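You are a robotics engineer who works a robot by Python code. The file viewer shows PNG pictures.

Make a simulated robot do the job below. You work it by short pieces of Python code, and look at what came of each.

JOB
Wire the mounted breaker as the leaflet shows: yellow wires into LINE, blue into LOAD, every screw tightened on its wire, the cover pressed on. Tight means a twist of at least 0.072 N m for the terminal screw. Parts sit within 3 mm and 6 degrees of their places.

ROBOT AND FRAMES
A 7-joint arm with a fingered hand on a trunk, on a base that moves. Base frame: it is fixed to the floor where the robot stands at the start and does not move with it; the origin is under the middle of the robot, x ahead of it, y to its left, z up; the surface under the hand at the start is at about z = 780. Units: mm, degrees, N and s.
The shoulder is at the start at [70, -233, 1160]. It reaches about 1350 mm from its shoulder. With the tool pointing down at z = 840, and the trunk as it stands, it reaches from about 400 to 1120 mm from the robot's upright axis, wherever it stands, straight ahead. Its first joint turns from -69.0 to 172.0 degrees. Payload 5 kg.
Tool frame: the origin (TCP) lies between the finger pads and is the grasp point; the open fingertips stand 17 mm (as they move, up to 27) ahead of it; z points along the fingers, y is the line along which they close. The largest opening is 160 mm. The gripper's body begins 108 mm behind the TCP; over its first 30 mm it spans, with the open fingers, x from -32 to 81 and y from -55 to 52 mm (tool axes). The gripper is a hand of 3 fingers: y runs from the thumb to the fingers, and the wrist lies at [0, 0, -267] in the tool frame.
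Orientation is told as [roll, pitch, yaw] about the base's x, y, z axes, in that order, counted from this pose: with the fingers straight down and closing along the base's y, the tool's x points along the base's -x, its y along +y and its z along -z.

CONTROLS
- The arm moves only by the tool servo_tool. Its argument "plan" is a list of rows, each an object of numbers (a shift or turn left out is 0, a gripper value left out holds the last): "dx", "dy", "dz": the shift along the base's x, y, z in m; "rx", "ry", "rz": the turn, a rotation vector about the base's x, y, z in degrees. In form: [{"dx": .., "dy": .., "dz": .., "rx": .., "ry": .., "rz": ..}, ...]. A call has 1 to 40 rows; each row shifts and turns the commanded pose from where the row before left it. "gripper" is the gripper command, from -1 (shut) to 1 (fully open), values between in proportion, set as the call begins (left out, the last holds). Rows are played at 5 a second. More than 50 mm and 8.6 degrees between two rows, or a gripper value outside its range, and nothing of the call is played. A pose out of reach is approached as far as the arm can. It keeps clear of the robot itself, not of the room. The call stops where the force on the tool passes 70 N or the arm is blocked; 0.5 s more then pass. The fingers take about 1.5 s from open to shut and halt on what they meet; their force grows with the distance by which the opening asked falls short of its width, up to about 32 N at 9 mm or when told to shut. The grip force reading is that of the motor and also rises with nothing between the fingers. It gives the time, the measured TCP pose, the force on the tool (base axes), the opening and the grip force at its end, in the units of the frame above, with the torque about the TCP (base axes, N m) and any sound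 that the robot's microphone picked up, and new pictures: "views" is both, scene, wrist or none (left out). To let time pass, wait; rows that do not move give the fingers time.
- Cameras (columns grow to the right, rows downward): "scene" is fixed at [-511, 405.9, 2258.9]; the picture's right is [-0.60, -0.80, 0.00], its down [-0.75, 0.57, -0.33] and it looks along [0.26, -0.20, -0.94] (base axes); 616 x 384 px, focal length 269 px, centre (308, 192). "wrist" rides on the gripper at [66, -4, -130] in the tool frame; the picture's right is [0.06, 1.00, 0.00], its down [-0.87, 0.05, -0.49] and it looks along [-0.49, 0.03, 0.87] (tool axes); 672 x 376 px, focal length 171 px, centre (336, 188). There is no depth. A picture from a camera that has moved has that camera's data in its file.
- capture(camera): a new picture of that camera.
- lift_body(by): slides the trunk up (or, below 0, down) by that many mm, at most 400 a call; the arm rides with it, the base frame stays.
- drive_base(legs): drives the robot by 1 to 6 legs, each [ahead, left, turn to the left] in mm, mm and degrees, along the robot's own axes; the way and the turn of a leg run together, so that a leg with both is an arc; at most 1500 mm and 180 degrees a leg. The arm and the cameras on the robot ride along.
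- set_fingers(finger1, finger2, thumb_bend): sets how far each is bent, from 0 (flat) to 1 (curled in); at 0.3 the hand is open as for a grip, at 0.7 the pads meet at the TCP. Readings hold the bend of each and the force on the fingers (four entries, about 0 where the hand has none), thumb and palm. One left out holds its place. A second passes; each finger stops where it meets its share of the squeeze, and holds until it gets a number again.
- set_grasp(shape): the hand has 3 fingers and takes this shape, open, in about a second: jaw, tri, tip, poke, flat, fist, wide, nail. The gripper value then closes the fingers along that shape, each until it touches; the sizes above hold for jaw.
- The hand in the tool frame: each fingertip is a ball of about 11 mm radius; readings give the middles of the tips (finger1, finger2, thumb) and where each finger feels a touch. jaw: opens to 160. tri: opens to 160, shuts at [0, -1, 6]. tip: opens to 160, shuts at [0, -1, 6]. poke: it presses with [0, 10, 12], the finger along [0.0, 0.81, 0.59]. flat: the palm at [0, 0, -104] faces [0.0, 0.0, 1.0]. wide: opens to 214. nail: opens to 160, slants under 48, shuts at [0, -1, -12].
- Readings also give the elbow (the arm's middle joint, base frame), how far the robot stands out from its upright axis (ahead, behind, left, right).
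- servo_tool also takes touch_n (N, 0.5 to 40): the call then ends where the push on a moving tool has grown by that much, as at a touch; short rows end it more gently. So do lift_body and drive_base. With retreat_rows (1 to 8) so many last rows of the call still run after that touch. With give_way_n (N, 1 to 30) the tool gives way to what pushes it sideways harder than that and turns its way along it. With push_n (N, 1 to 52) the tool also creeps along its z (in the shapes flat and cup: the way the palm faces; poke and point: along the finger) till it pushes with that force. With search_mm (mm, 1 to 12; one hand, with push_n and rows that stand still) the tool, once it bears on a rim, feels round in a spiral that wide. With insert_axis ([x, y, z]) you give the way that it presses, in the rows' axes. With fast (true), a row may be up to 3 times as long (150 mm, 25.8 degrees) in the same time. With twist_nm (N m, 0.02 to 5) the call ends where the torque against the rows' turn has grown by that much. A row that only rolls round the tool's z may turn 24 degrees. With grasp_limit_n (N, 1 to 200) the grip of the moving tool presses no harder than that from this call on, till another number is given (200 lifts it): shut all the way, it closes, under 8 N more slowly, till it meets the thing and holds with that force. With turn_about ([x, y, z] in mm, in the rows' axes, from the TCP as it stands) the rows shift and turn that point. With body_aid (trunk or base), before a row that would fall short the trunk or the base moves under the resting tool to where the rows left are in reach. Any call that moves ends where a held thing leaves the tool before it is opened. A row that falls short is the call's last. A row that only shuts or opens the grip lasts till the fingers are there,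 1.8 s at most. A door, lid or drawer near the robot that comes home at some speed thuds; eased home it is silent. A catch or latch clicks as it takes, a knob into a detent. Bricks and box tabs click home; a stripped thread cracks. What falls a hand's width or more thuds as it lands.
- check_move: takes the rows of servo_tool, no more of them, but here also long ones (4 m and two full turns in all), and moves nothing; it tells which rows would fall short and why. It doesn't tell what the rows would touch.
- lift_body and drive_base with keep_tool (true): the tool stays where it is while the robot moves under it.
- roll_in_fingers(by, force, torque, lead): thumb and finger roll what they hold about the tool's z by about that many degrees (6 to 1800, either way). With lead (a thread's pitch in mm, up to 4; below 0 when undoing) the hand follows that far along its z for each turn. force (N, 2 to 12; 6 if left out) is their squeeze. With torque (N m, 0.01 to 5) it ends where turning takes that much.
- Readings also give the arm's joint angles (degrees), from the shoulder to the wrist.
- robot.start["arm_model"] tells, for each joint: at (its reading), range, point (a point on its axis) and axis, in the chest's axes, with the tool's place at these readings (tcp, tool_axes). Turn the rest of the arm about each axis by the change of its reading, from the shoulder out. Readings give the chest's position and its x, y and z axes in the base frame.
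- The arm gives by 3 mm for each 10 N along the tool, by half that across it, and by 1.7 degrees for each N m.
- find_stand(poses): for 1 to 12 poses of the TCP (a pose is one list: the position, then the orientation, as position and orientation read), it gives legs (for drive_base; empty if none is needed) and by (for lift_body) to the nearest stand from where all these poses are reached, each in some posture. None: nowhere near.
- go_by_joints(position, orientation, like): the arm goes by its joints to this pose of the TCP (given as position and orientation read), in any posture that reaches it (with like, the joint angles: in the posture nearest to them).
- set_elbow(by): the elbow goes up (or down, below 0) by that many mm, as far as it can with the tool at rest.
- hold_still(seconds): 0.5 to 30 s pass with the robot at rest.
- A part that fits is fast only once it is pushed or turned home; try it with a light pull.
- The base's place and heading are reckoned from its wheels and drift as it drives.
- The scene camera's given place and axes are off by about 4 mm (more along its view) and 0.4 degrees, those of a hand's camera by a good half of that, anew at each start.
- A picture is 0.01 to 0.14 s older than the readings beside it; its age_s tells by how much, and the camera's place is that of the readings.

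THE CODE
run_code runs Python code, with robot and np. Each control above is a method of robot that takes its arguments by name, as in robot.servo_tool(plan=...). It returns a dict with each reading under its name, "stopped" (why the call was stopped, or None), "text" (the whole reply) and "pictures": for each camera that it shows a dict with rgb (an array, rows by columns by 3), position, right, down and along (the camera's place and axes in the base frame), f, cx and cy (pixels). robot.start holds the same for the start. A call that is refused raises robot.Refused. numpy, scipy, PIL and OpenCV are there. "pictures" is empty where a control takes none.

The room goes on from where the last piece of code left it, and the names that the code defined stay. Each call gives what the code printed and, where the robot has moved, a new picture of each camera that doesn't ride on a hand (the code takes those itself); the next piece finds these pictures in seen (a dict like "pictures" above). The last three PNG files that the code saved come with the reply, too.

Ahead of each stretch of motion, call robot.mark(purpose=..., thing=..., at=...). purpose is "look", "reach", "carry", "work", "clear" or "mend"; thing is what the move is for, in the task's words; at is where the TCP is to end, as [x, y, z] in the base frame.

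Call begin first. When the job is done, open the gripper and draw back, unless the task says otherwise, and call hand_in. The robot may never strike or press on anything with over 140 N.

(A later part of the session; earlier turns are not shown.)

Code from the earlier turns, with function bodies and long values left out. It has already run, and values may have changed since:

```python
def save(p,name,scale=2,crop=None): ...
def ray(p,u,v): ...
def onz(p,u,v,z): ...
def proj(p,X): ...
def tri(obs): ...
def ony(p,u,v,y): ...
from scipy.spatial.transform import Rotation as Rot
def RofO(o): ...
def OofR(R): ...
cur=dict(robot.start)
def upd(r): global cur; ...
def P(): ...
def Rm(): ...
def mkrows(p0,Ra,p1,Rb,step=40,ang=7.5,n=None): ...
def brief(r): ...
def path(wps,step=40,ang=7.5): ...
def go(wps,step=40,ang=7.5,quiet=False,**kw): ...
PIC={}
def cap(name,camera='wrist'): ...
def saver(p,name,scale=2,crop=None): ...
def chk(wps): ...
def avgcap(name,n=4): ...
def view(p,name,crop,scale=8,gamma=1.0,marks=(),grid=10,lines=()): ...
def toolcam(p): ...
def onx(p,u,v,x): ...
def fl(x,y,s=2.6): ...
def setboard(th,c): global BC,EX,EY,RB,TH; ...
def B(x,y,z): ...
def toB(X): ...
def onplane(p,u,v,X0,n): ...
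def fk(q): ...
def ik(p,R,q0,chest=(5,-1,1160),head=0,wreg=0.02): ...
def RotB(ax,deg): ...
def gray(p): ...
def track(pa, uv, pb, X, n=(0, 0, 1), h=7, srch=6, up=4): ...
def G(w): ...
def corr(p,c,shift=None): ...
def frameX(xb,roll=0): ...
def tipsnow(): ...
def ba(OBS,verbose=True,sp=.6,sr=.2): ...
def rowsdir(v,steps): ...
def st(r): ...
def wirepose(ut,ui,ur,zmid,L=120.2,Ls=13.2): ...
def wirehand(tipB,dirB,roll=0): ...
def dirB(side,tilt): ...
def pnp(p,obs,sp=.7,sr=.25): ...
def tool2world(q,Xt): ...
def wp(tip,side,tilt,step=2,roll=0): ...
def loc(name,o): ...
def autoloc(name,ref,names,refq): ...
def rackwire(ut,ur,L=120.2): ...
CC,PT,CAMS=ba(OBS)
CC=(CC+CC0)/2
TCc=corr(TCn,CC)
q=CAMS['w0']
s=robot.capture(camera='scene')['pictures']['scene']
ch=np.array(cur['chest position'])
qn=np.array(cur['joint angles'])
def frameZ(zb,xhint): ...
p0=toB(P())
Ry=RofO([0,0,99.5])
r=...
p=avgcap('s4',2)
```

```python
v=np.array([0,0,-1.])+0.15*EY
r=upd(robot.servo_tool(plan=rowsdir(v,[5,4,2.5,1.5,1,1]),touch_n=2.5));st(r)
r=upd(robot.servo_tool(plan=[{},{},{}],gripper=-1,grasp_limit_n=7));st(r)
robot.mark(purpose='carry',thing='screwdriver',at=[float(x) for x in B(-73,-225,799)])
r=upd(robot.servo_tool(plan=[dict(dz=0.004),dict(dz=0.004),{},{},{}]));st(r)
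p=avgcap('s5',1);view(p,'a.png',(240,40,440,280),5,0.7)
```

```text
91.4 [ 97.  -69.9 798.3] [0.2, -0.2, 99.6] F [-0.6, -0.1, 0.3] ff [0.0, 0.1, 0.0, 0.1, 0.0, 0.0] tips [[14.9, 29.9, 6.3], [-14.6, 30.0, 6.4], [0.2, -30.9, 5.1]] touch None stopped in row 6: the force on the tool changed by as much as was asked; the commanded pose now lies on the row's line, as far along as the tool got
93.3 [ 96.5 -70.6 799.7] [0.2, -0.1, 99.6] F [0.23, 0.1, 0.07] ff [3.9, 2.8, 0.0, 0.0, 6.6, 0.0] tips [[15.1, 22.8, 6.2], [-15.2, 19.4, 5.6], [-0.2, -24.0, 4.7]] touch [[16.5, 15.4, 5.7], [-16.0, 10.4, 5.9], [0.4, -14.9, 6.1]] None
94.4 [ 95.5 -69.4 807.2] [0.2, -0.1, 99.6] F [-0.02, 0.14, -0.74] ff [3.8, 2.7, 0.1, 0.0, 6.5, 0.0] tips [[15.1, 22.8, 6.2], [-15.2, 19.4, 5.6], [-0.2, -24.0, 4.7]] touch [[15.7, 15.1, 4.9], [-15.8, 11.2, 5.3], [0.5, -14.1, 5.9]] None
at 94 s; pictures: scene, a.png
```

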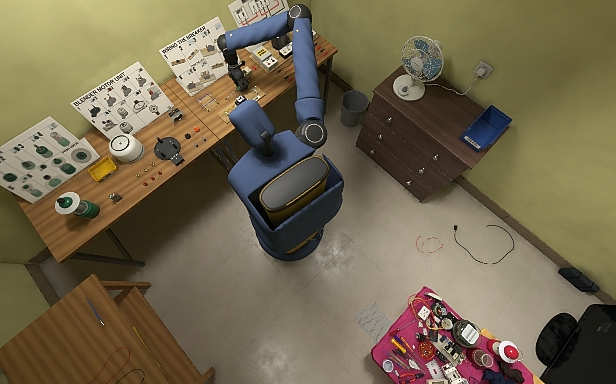

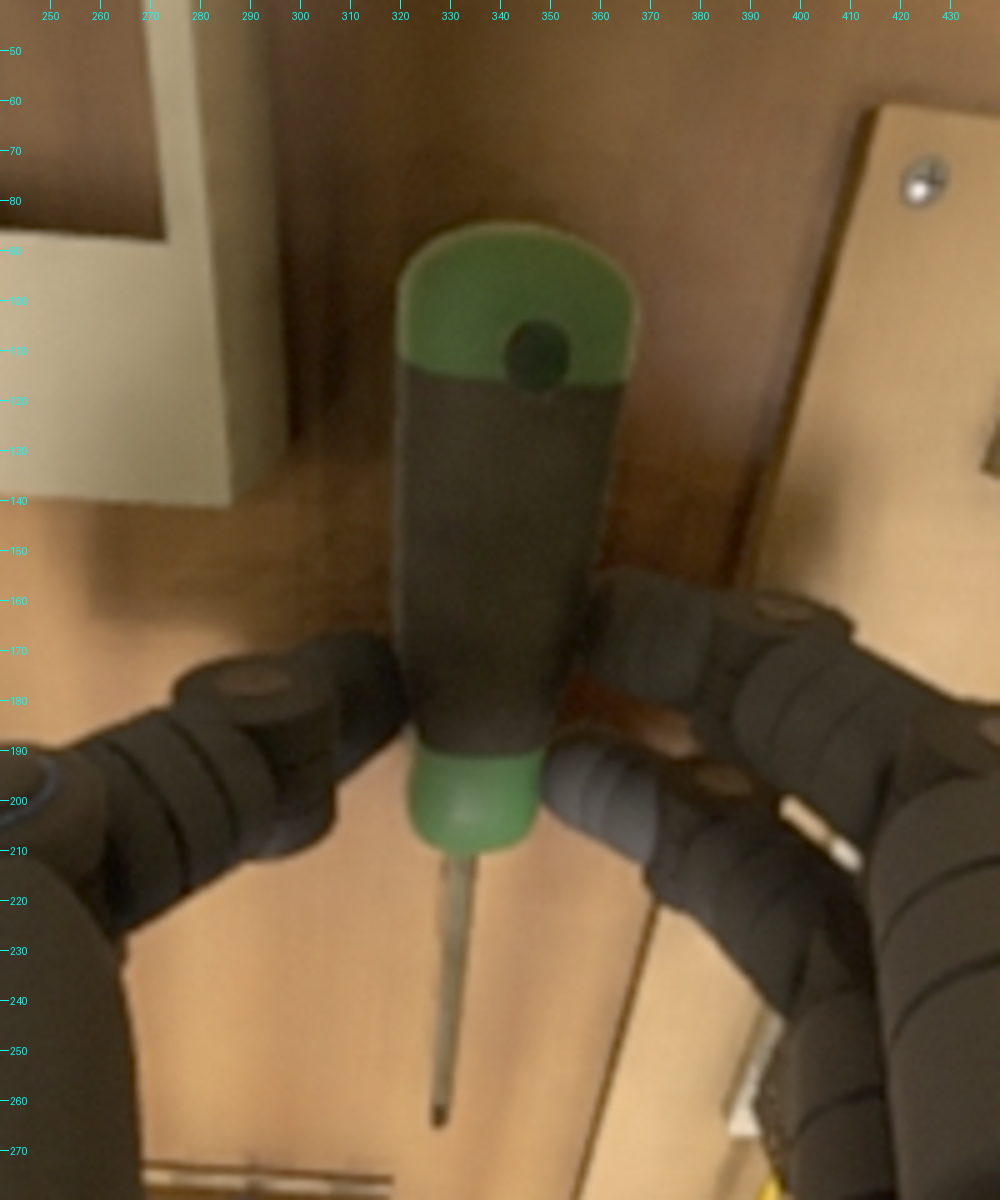

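```python
def axB(az,inc=4): 
    a=np.radians(az);i=np.radians(inc);return np.array([np.cos(a)*np.cos(i),np.sin(a)*np.cos(i),-np.sin(i)])
for az in (0,12,22):
    a=axB(az);butt=np.array([-152,-235-az*0.6,797.5]);com=butt+77*a;grip=butt+22*a
    Rd=RofO([0,0,6.95+az]);Rz=frameZ(a,[0,0,-1]);Rh=frameZ(axB(az,45),[0,0,-1])
    print('az',az)
    chk([(B(*com)+[0,0,50],Rd),(B(*com)+[0,0,7],Rd),(B(*com)+[0,0,45],Rd),(B(*(butt+[-30,0,50])),Rh),(B(*(butt-30*a)),Rz),(B(*(grip-6*a)),Rz),(B(-90,-215,925),Rh),(B(0,-100,1040),Rd),(B(9,29,1020),Rd)])
```

```text
az 0
would fall short: row 4, 5, 6, 7 (row 4: joint 4 at its end (1 is at the shoulder); short by 19.0 mm and 8.0 degrees; another posture of the arm reaches the last pose; with body_aid the robot looks for a place from which the rows are in reach)
fingertips at the last pose, as now bent (base frame): [[615.0, 97.0, 1014.0], [645.0, 98.0, 1014.0], [635.0, 52.0, 1015.0]]
az 12
every row is in reach
fingertips at the last pose, as now bent (base frame): [[611.0, 93.0, 1014.0], [640.0, 100.0, 1014.0], [640.0, 53.0, 1015.0]]
az 22
every row is in reach
fingertips at the last pose, as now bent (base frame): [[608.0, 89.0, 1014.0], [636.0, 101.0, 1014.0], [644.0, 55.0, 1015.0]]
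at 94 s; pictures: scene
```

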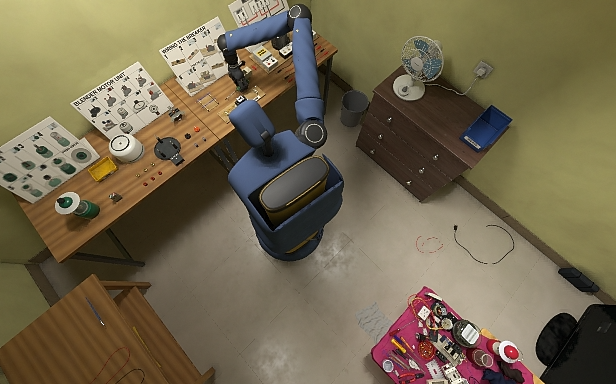

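```python
def onzt(u,v,z):
    o,d=ray(TCc,u,v);return o+d*(z-o[2])/d[2]
sb=onzt(343.5,84.5,1.5);stp=onzt(327.7,265.5,15);print(sb,stp,np.linalg.norm(sb-stp))
dd=stp-sb;yawin=np.degrees(np.arctan2(dd[1],-dd[0]));print(yawin)
AZ=15
Rd=RofO([0,0,6.95+AZ-yawin]);print(RB.T@Rd@dd/np.linalg.norm(dd))
pd=B(-150,-245,797)-Rd@sb;pd[2]=806;print(toB(pd))
p0=toB(P())
r=go([(B(p0[0]-2,p0[1]-2,832),None,13),(B(75,-105,850),RofO([0,0,85]),25),(pd+[8,8,36],Rd,30),(pd,Rd,12)],ang=7,quiet=True);st(r)
p=avgcap('s6',1);view(p,'a.png',(240,40,440,280),5,0.7)
```

```text
[72.4 -1.4  1.5] [-131.2   -4.7   15. ] 204.08752213441622
-0.9121090439032923
[ 1.   0.3 -0.1]
[ -80.8 -223.8  806. ]
98.4 [ -81.  -225.4  806.8] [-0.2, -0.2, 23.1] F [0.2, 0.3, -1.5] ff [3.7, 2.6, 0.1, 0.1, 6.3, 0.1] tips [[15.1, 22.8, 6.2], [-15.2, 19.4, 5.6], [-0.2, -24.0, 4.7]] touch [[15.7, 15.1, 4.4], [-16.0, 11.1, 4.9], [1.4, -14.9, 5.7]] None
at 98 s; pictures: scene, a.png
```

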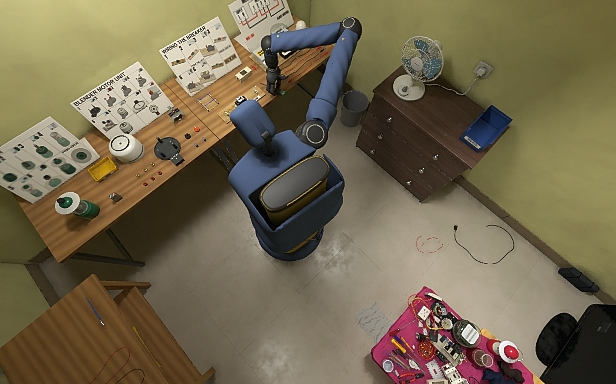

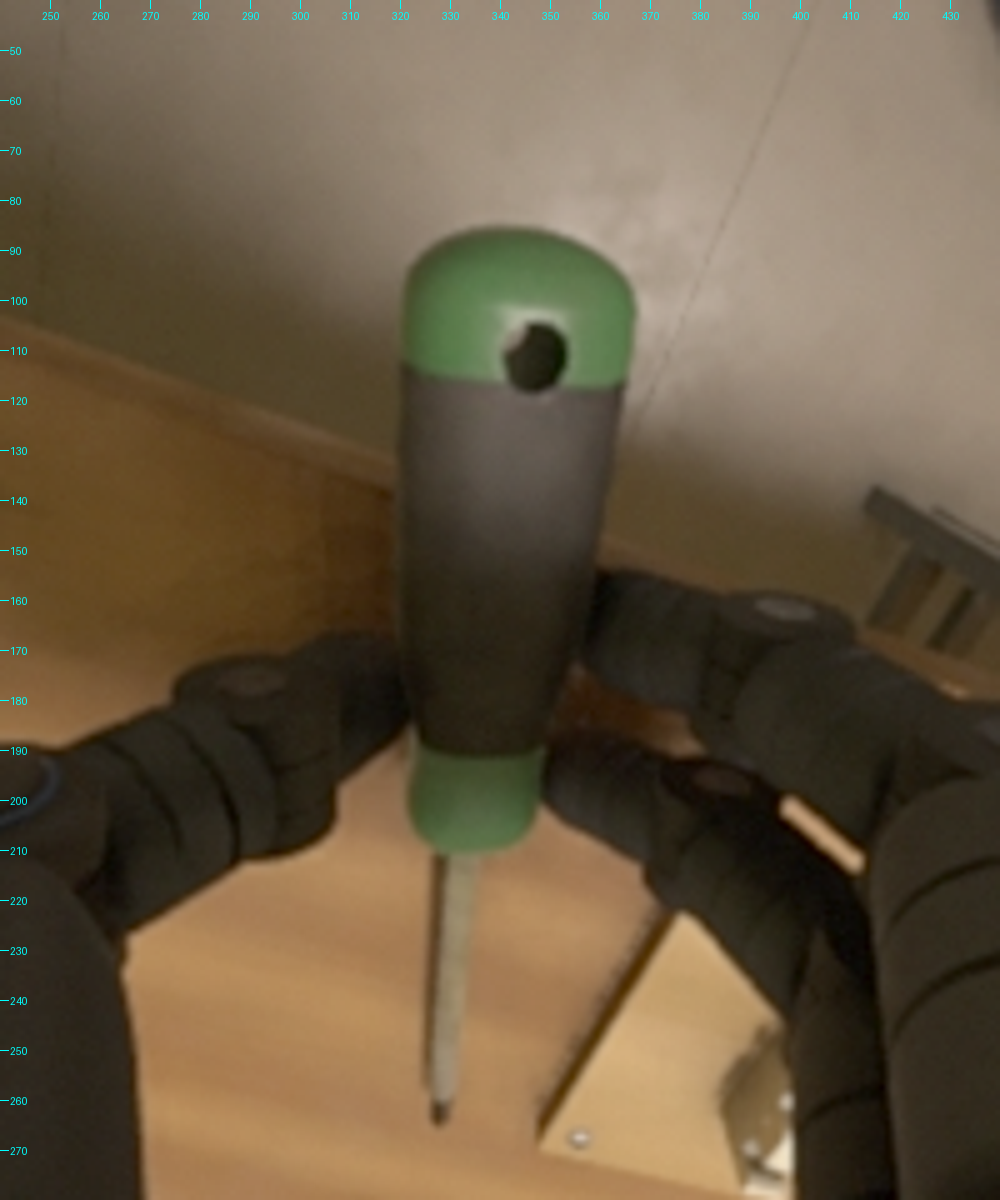

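```python
q=corr(PIC['s6'],CC)
print([toB(onz(q,*uv,780)) for uv in [(250,106),(318,132),(250,112),(318,138.5)]])
v=np.array([0,0,-1.])
rows=rowsdir(v+EX*0.8,[2.5,2.5])+rowsdir(v,[1.5,1,1,1,1])
r=upd(robot.servo_tool(plan=rows,touch_n=2));st(r)
```

```text
[array([-110.8, -313. ,  780. ]), array([-109.6, -253.7,  780. ]), array([-106.1, -312.6,  780. ]), array([-104.1, -252.1,  780. ])]
100.2 [ -76.6 -224.   799.6] [-0.2, -0.2, 23.1] F [-0.3, -1.0, -0.3] ff [3.9, 3.2, 0.1, 0.0, 6.9, 0.1] tips [[15.1, 22.8, 6.2], [-15.2, 19.4, 5.6], [-0.2, -24.0, 4.7]] touch [[16.1, 15.3, 4.7], [-15.8, 10.8, 5.2], [1.4, -15.5, 5.8]] stopped in row 6: the force on the tool changed by as much as was asked; the commanded pose now lies on the row's line, as far along as the tool got
at 100 s; pictures: scene
```

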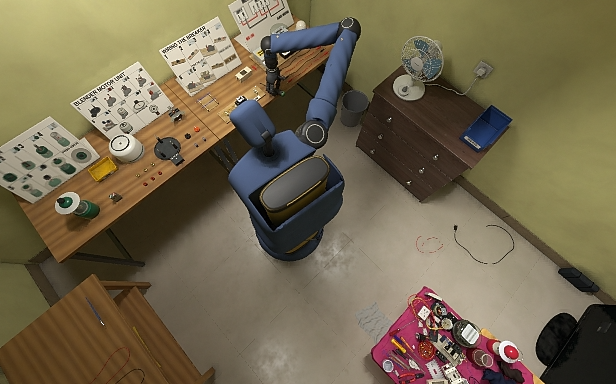

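```python
robot.mark(purpose='clear',thing='screwdriver',at=[float(x) for x in B(-80,-225,835)])
r=upd(robot.servo_tool(plan=[{},{},{}],gripper=G(36)));st(r)
p=avgcap('s7',1);view(p,'a.png',(240,40,440,280),4,0.7)
r=upd(robot.servo_tool(plan=[dict(dz=0.008),dict(dz=0.012),dict(dz=0.015)]));st(r)
p=avgcap('s8',2);view(p,'b.png',(240,40,440,280),5,0.7)
```

```text
101.9 [ -75.7 -225.4  798.1] [-0.2, -0.2, 23.1] F [0.15, 0.07, 0.45] ff [0.0, 0.0, 0.0, 0.1, 0.2, 0.0] tips [[15.0, 27.3, 4.5], [-15.3, 25.9, 6.0], [0.7, -25.7, 2.5]] touch None None
103.2 [ -76.6 -224.3  832.7] [-0.2, -0.5, 23.1] F [0.4, 0.3, -0.2] ff [0.0, 0.0, 0.0, 0.1, 0.0, 0.0] tips [[14.8, 28.3, 6.8], [-15.2, 28.8, 6.6], [0.5, -29.4, 4.6]] touch None None
at 103 s; pictures: scene, a.png, b.png
```

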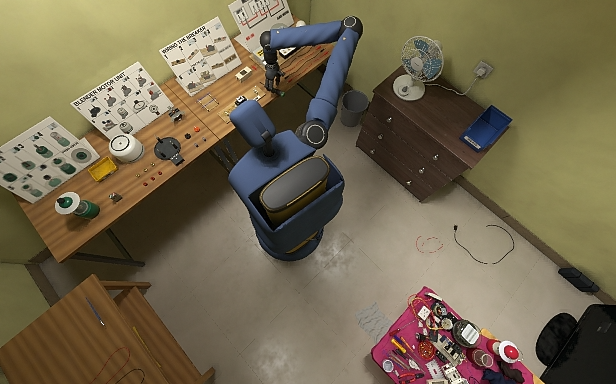

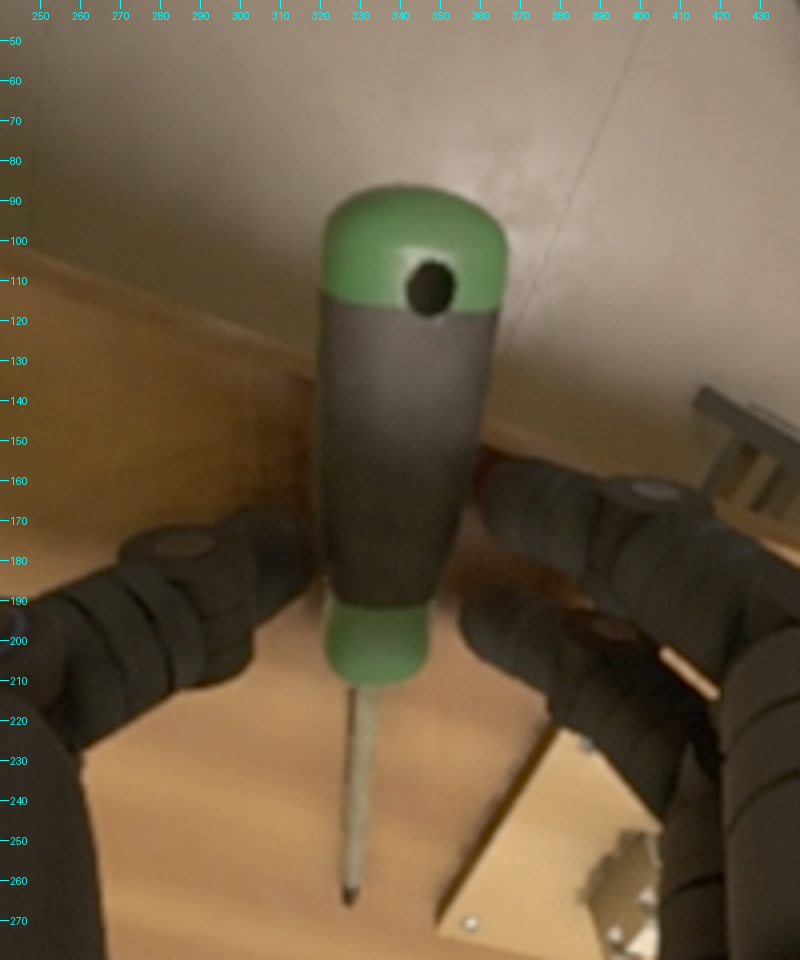

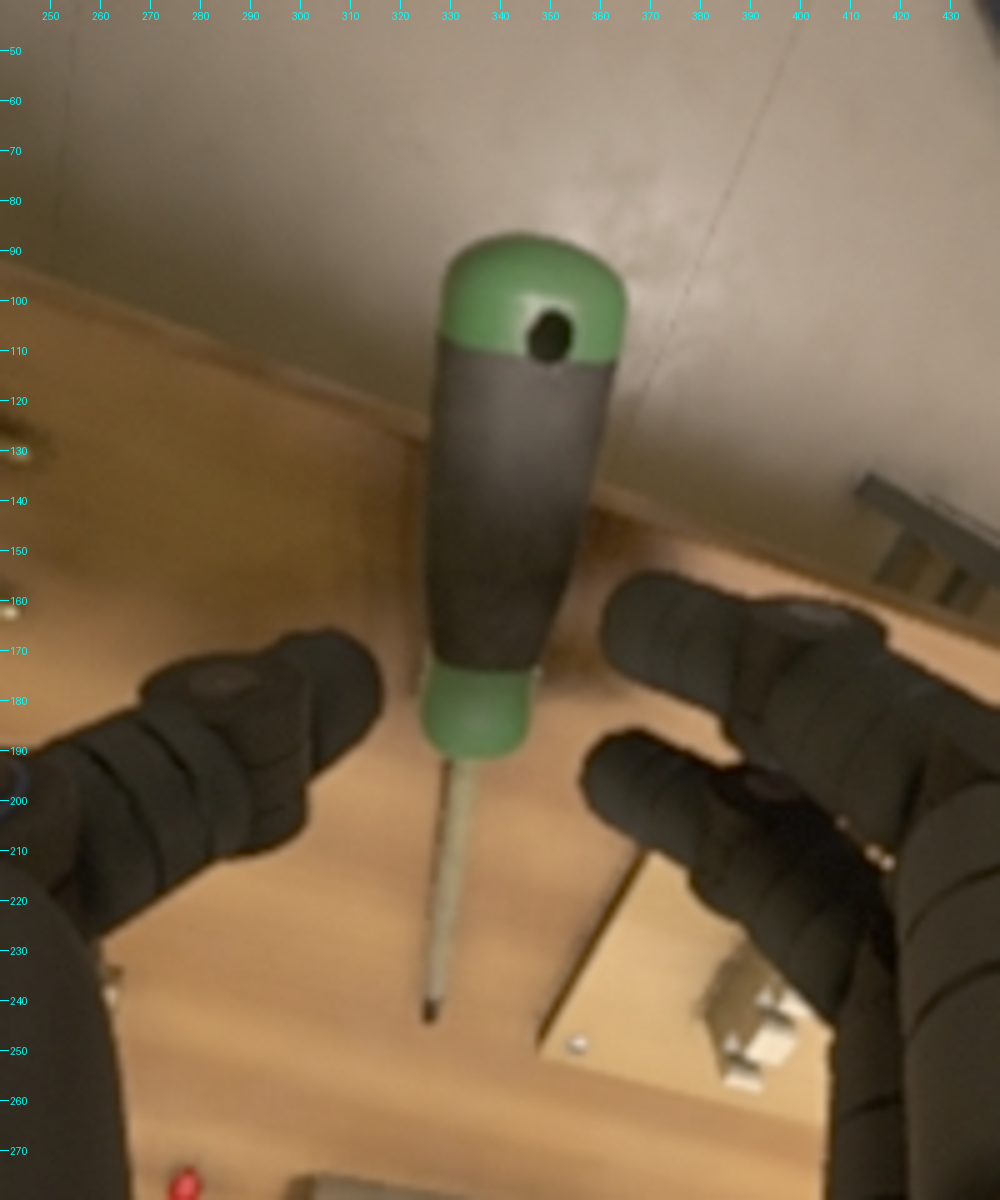

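```python
p=avgcap('s9',2);print(np.abs(p['rgb']-PIC['s8']['rgb']).mean(),np.abs(p['rgb']-PIC['s8']['rgb'])[80:250,310:370].max())
q=corr(p,CC)
print('bsFR',toB(onz(q,355.3,248.7,790.3)))
for nm,uv,z in [('butt',(346,86.5),799),('l',(327.8,107),797.5),('r',(364,111.5),797.5),('wl',(325.8,171),792.7),('wr',(347.5,173.3),792.7),('tip',(325.8,244.5),782.5)]: print(nm,toB(onz(q,*uv,z)))
c1=(toB(onz(q,327.8,108,797.5))+toB(onz(q,364,111,797.5)))/2;tp=toB(onz(q,325.8,244.5,782.5));a=(tp-c1)/np.linalg.norm(tp-c1);print(c1,a*100,np.degrees(np.arctan2(a[1],a[0])))
bt=toB(onz(q,346,86.5,799));butt=c1+a*((bt-c1)@a);print(butt,np.linalg.norm(tp-butt))
Rz=frameZ(a,[0,0,-1]);Rh=frameZ(axB(17,45),[0,0,-1]);print(OofR(Rz))
chk([(B(*(butt+[-15,0,50])),Rh),(B(*(butt-35*a)),Rz),(B(*(butt+16*a)),Rz),(B(-90,-215,925),Rh),(B(0,-100,1040),Rd)]);
```

```text
7.708339929500169 21.5
bsFR [  40.1 -155.4  790.3]
butt [-146.1 -242.7  799. ]
l [-126.2 -252.2  797.5]
r [-133.6 -220.5  797.5]
wl [ -64.7 -234.5  792.7]
wr [ -70.1 -211.1  792.7]
tip [  54.8 -196.6  782.5]
[-129.7 -236.3  797.5] [97.5 21.  -7.9] 12.146070195756893
[-146.7 -240.   798.9] 206.7573544873631
[ -0.  -85.5  19.1]
every row is in reach
fingertips at the last pose, as now bent (base frame): [[614.0, -32.0, 1035.0], [642.0, -21.0, 1035.0], [650.0, -80.0, 1036.0]]
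at 103 s; pictures: scene
```

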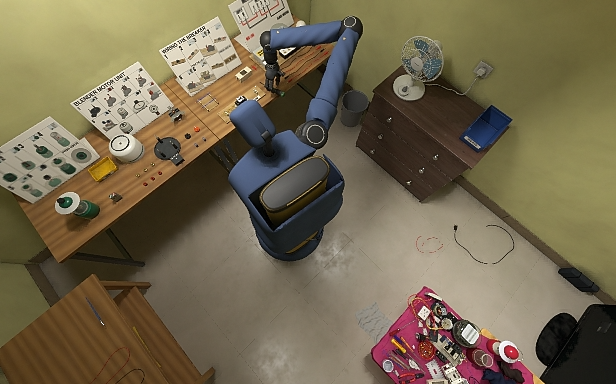

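```python
SDa=a.copy();SDb=butt.copy()
def sdpose(s,R=None): 
    R=Rz if R is None else R
    return B(*(SDb+s*SDa))-R@np.array([0,2.0,6])
robot.mark(purpose='reach',thing='screwdriver',at=[float(x) for x in sdpose(22)])
r=go([(B(*(butt+[-12,0,48])),Rh),(sdpose(-22),Rz)],ang=6,gripper=G(44),quiet=True);st(r);print(r['joint angles'],r['elbow'])
p=avgcap('t1',2);q=corr(p,CC)
ring=[B(*(SDb+15*SDa))+16*(np.cos(t)*Rz[:,0]+np.sin(t)*Rz[:,1]) for t in np.arange(0,6.28,0.5236)]
view(p,'a.png',(270,100,410,230),9,0.7,marks=ring+[B(*SDb)])
```

```text
107.3 [-173.1 -249.1  802.6] [3.8, -85.0, 15.0] F [0.2, -0.5, -0.2] ff [0.0, 0.1, 0.1, 0.0, 0.0, 0.0] tips [[15.2, 31.9, 6.1], [-15.2, 32.3, 4.9], [0.0, -33.6, 5.7]] touch None None
[86.8, 95.2, -147.8, 132.7, 48.9, -2.8, -36.0] [-40.3, -575.5, 1130.3]
at 107 s; pictures: scene, a.png
```

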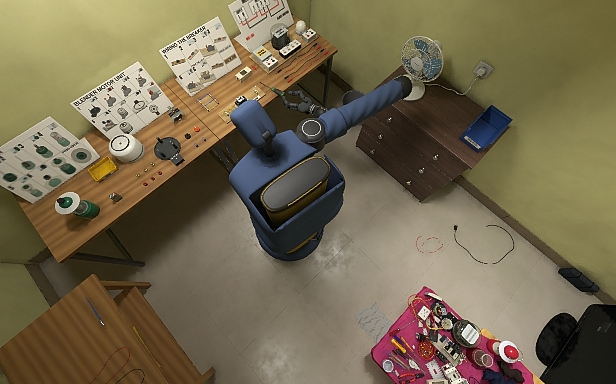

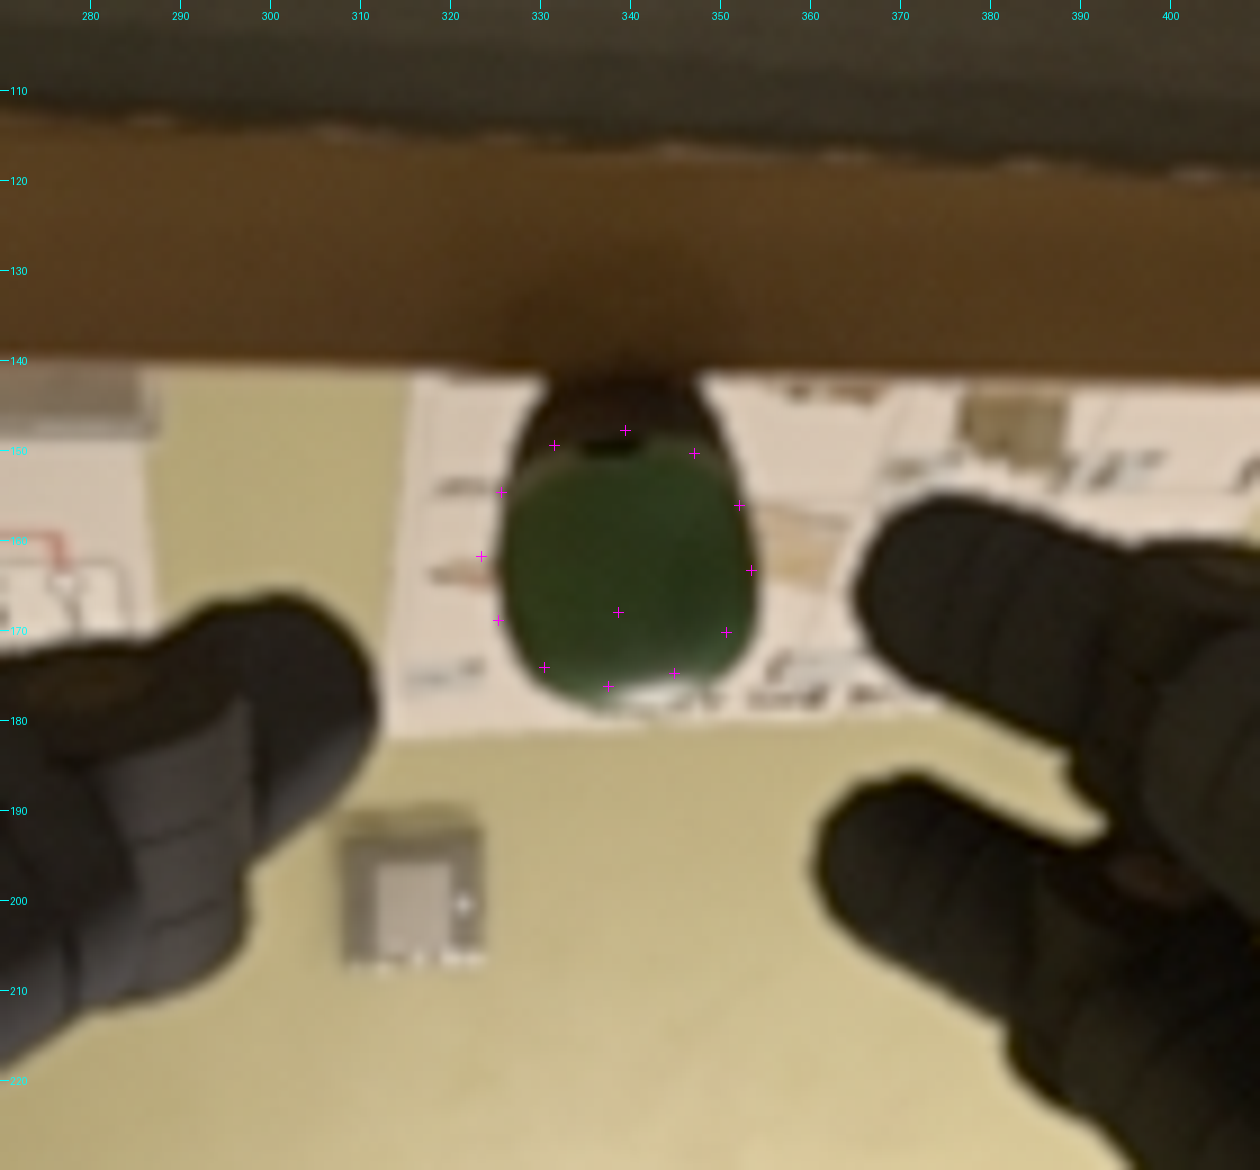

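```python
SDb=SDb+RB.T@Rz[:,1]*1.5
r=go([(sdpose(0),Rz,10),(sdpose(25),Rz,6)],touch_n=3,quiet=True);st(r)
if r['stopped'] is None:
    r=upd(robot.servo_tool(plan=[{},{},{},{}],gripper=G(20),grasp_limit_n=18));print(r['text'])
p=avgcap('t2',2);view(p,'a.png',(270,100,410,240),8,0.7)
```

```text
109.8 [-129.5 -236.5  796.9] [0.9, -85.3, 18.7] F [0.4, -0.2, 0.4] ff [0.1, 0.0, 0.1, 0.0, 0.1, 0.1] tips [[15.2, 31.9, 6.1], [-15.2, 32.3, 4.9], [0.0, -33.6, 5.7]] touch None None
clock: 111.7
position: [526.7, -203.4, 797.0]
orientation: [0.8, -85.2, 18.8]
force: [-0.1, -0.3, -0.5]
mean force: [-0.17, 0.09, 0.05]
torque: [-0.04, -0.01, 0.01]
grip_width: 25.5
gripper_force: 18.1
shape: jaw
bend: [0.64, 0.64, 0.64]
finger forces: [6.8, 6.7, 0.0, 0.1, 14.4, 0.1]
fingertips: [[15.3, 22.8, 5.3], [-14.7, 22.8, 5.9], [-0.3, -23.5, 3.9]]
touch: [[8.6, 16.5, 6.4], [-10.8, 16.3, 5.4], [1.6, -14.1, 4.9]]
joint angles: [87.4, 88.9, -147.0, 130.8, 51.2, -6.8, -34.4]
elbow: [22.3, -579.5, 1123.5]
joints allow a turn about the tool's z of: [200.0, -130.0]
trunk travel left (down, up): [-546.0, 394.0]
robot x, y, heading: [-73.9, 217.2, -0.3]
stands out: [636.0, 280.0, 280.0, 887.0]
chest position: [-77.4, 207.8, 1155.2]
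chest axes: [[1.0, -0.001, -0.0017], [0.001, 1.0, 0.0059], [0.0017, -0.0059, 1.0]]
at 112 s; pictures: scene, a.png
```

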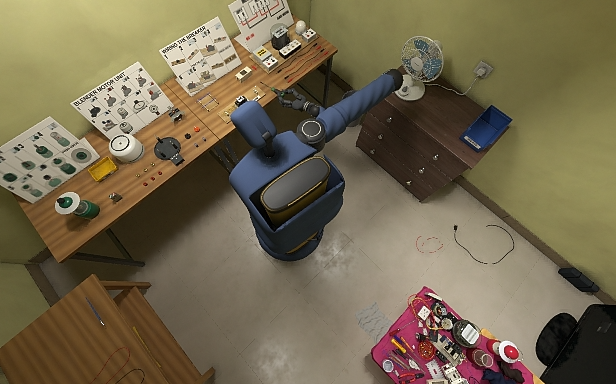

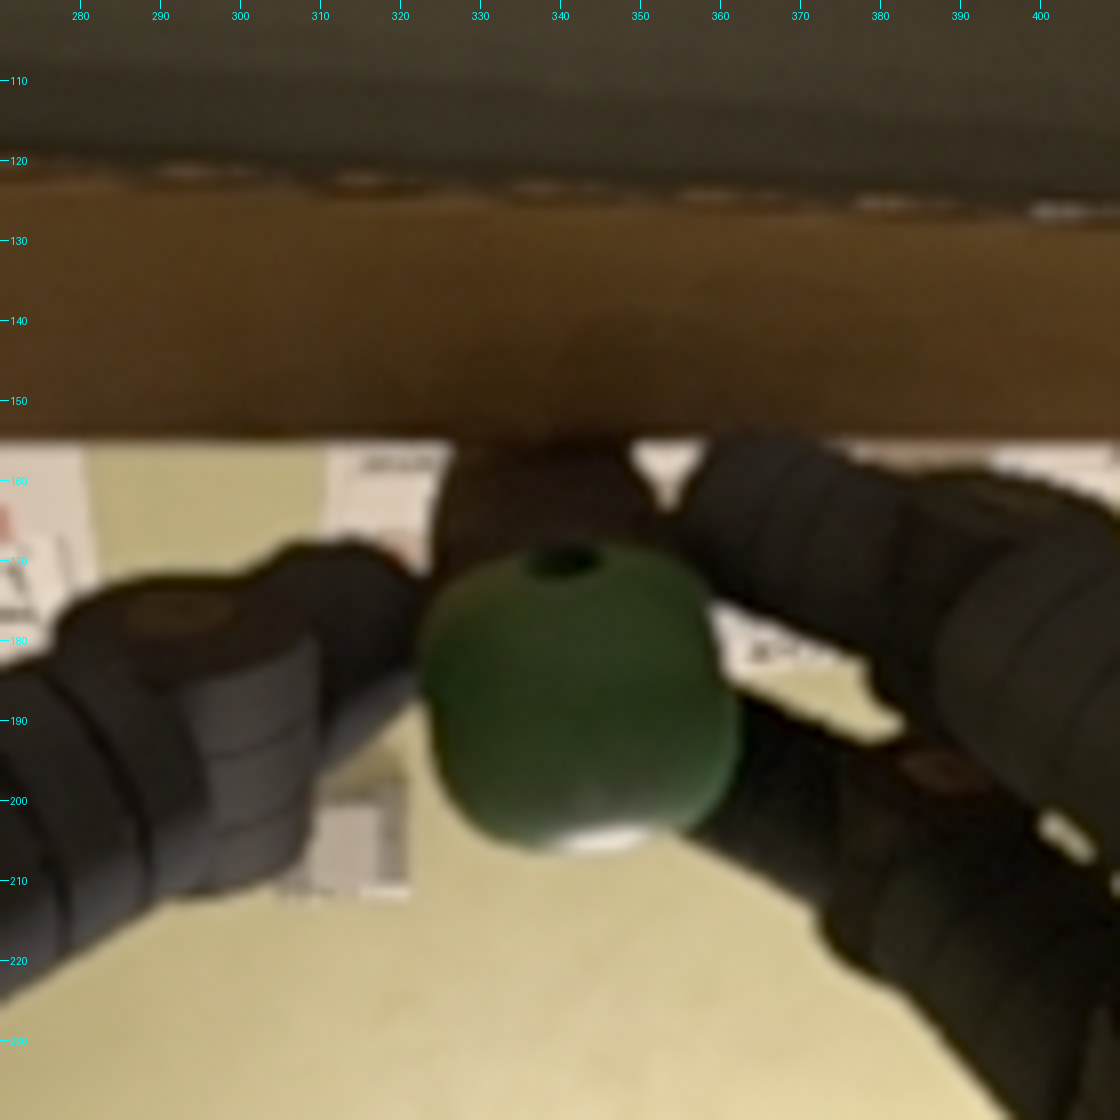

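```python
sT=np.array([0,2.0,187.5])
def tippose(tipB,R,st=None):
    t=(B(*tipB)-R@sT,R)
    return t if st is None else (*t,st)
robot.mark(purpose='carry',thing='screwdriver',at=[float(x) for x in B(9,29,1012)])
R1=frameZ(axB(12,16),[0,0,-1]);R2=frameZ(axB(12,50),[0,0,-1]);R3=RofO([0,0,25])
wps=[tippose([55,-196,797],R1),tippose([55,-160,835],R2),tippose([45,-40,872],R3)]
chk(wps)
r=go(wps,ang=6,quiet=True);st(r);print(r['joint angles'])
p=avgcap('t3',3);view(p,'a.png',(280,90,400,230),9,0.7,marks=[P()+Rm()@sT])
```

```text
every row is in reach
fingertips at the last pose, as now bent (base frame): [[654.0, 26.0, 1053.0], [681.0, 39.0, 1054.0], [687.0, -9.0, 1056.0]]
115.1 [  46.   -42.1 1060.9] [-0.3, -0.2, 25.2] F [0.4, 0.3, -0.7] ff [8.2, 8.2, 0.0, 0.1, 13.1, 0.0] tips [[14.8, 22.2, 5.9], [-15.1, 21.5, 6.6], [0.0, -21.3, 3.5]] touch [[9.7, 16.7, 6.2], [-11.1, 16.1, 7.4], [1.0, -13.5, 5.0]] None
[130.2, 33.7, -117.6, 102.0, -80.1, 30.4, 37.7]
at 115 s; pictures: scene, a.png
```

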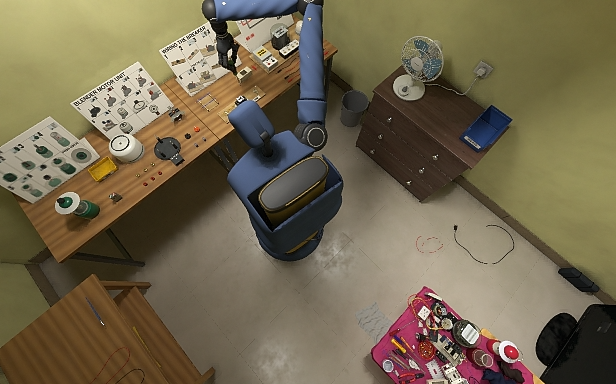

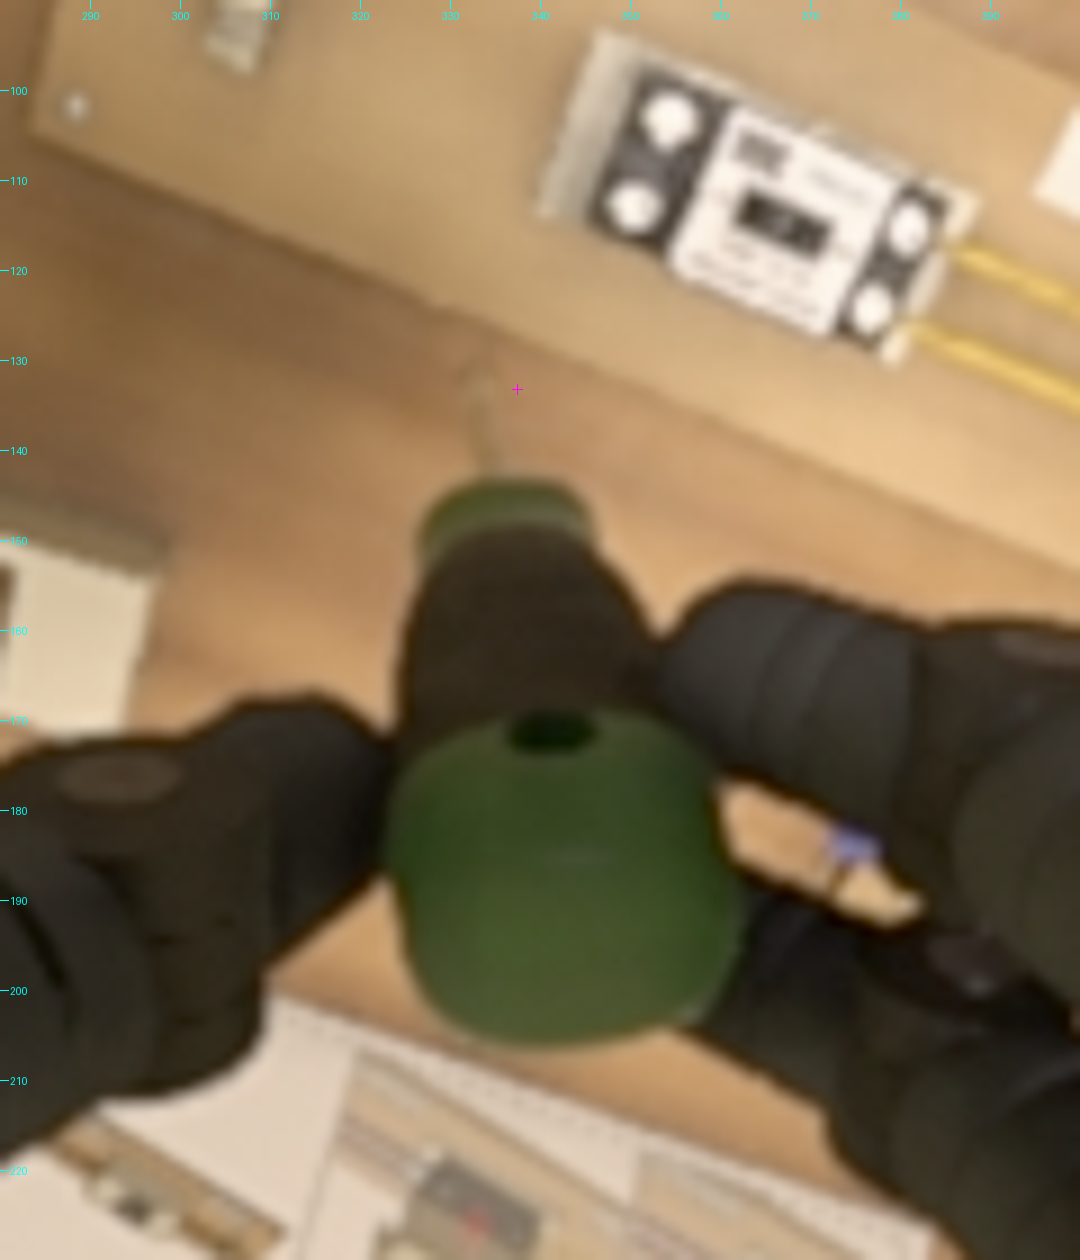

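```python
sG=np.array([-0.3,2.0,5.5])
def settip(u,v,z=187.5):
    global sT,sA
    sT=onzt(u,v,z);sA=(sT-sG)/np.linalg.norm(sT-sG);print('tip',sT,'axis',sA*100)
settip(333.3,130.3)
def upright(yaw):
    # hand orientation with the screwdriver plumb
    R=RofO([0,0,yaw]);a=R@sA;ax=np.cross(a,[0,0,-1]);return Rot.from_rotvec(ax/np.linalg.norm(ax)*np.arcsin(np.linalg.norm(ax))).as_matrix()@R
r=go([tippose([25,-5,862],upright(70)),tippose([10,14,846],upright(100))],ang=8,quiet=True);st(r);print(r['joint angles'])
p=avgcap('t4',6);view(p,'a.png',(305,105,365,160),18,0.8,marks=[P()+Rm()@sT])
```

```text
tip [  8.   -7.  187.5] axis [ 4.5 -4.9 99.8]
117.6 [  12.9   14.2 1034. ] [3.2, -2.7, 99.9] F [-0.9, -0.2, -0.4] ff [8.3, 8.0, 0.1, 0.0, 13.2, 0.1] tips [[14.8, 22.2, 5.9], [-15.1, 21.5, 6.6], [0.0, -21.3, 3.5]] touch [[9.6, 17.0, 6.3], [-11.3, 16.1, 6.9], [0.4, -12.6, 4.5]] None
[132.8, 30.3, -122.8, 106.9, -70.1, 35.7, -28.3]
at 118 s; pictures: scene, a.png
```

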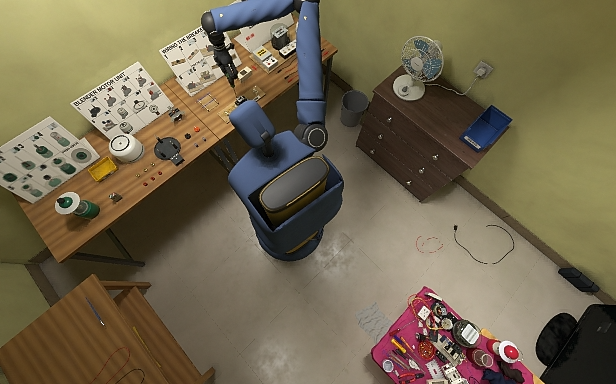

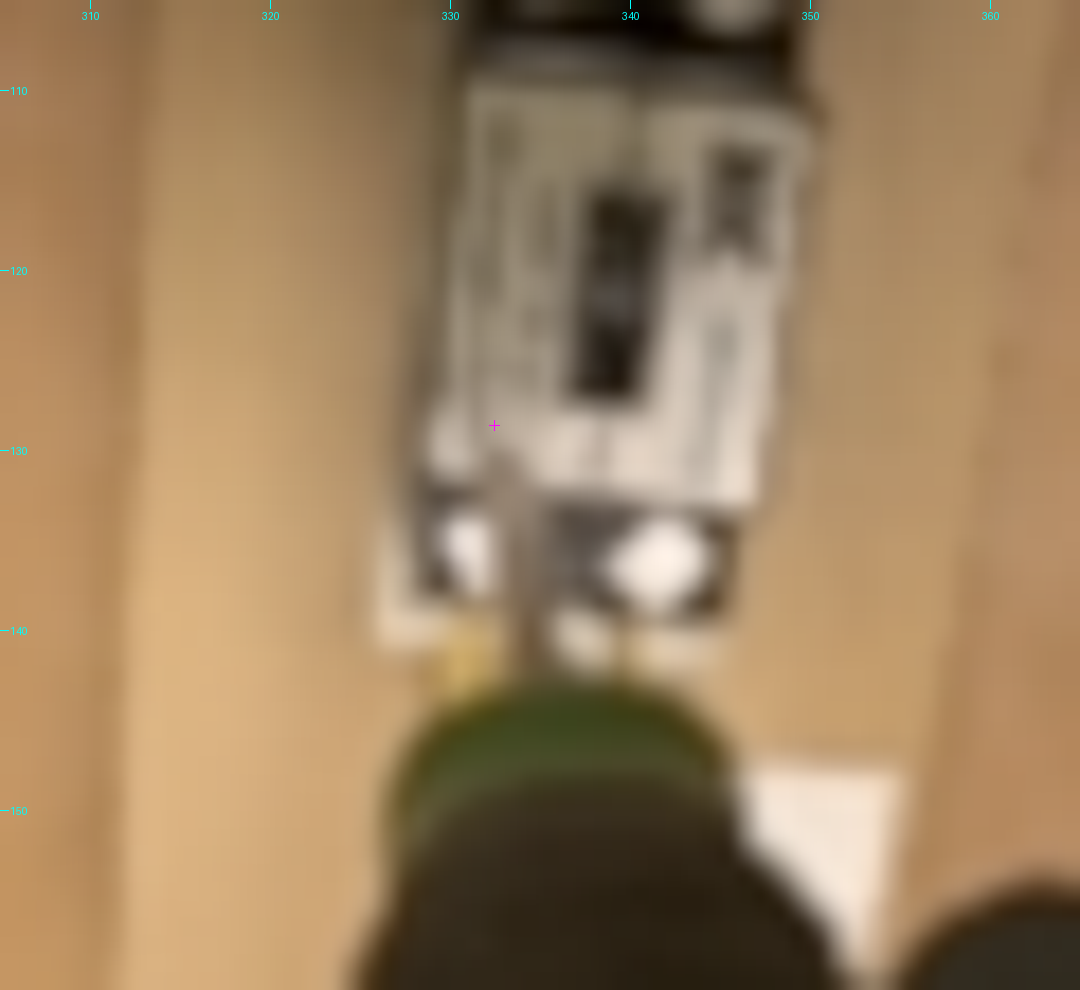

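```python
t4=PIC['t4'];q=corr(t4,CC)
SCR={'Lf':np.array([9.0,29.3,825.2]),'Ln':np.array([-9.0,29.3,825.2]),'Rf':np.array([9.0,-29.3,825.2]),'Rn':np.array([-9.0,-29.3,825.2])}
print({k:proj(q,B(*v)) for k,v in SCR.items()},proj(q,PT['baseFL']),proj(q,PT['labLINE1']),proj(q,PT['topNL']))
print('bulge',onzt(336.1,142.8,80))
settip(333.3,131.0)
q=pnp(t4,[(B(*SCR['Ln']),np.array([341.5,136.2])),(PT['baseFL'],np.array([325.7,141])),(PT['labLINE1'],np.array([345.3,147.3])),(PT['lab3'],np.array([355.2,148]))])
tipv=toB(tool2world(q,sT));off=toB(P()+Rm()@sT)-tipv;print(tipv,off)
robot.mark(purpose='work',thing='far LINE screw',at=[float(x) for x in tippose(SCR['Lf'],upright(100))[0]])
r=go([tippose(np.array([9,27,843])+off,upright(100),8),tippose(SCR['Lf']+[0,0,4]+off,upright(100),5)],quiet=True,touch_n=3);st(r)
p=avgcap('t5',6);view(p,'a.png',(315,112,355,150),26,0.9,marks=[proj(TCc,sT)])
```

```text
{'Lf': array([331.9, 135.3]), 'Ln': array([341.1, 136.2]), 'Rf': array([335.4, 101.9]), 'Rn': array([345.4, 103.2])} [325.2 140.7] [345.4 147.5] [346.8 132.1]
bulge [13.4 -2.5 80. ]
tip [  6.8  -6.9 187.5] axis [ 3.9 -4.9 99.8]
shift [ 0.13  0.04 -0.    0.04 -0.09 -0.08] res [-0.03 -0.04 -0.07 -0.32  0.52  0.15 -0.47  0.19]
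[  9.2  16.2 845.7] [ 0.  -0.2  0.6]
119.1 [  11.2   27.9 1017.1] [2.7, -2.2, 100.0] F [0.1, 0.0, -1.7] ff [8.1, 9.2, 0.0, 0.0, 14.2, 0.1] tips [[14.8, 22.2, 5.9], [-14.9, 21.2, 4.9], [0.0, -21.3, 3.5]] touch [[9.9, 16.2, 6.2], [-10.3, 16.6, 7.4], [1.3, -12.7, 5.2]] None
at 119 s; pictures: scene, a.png
```

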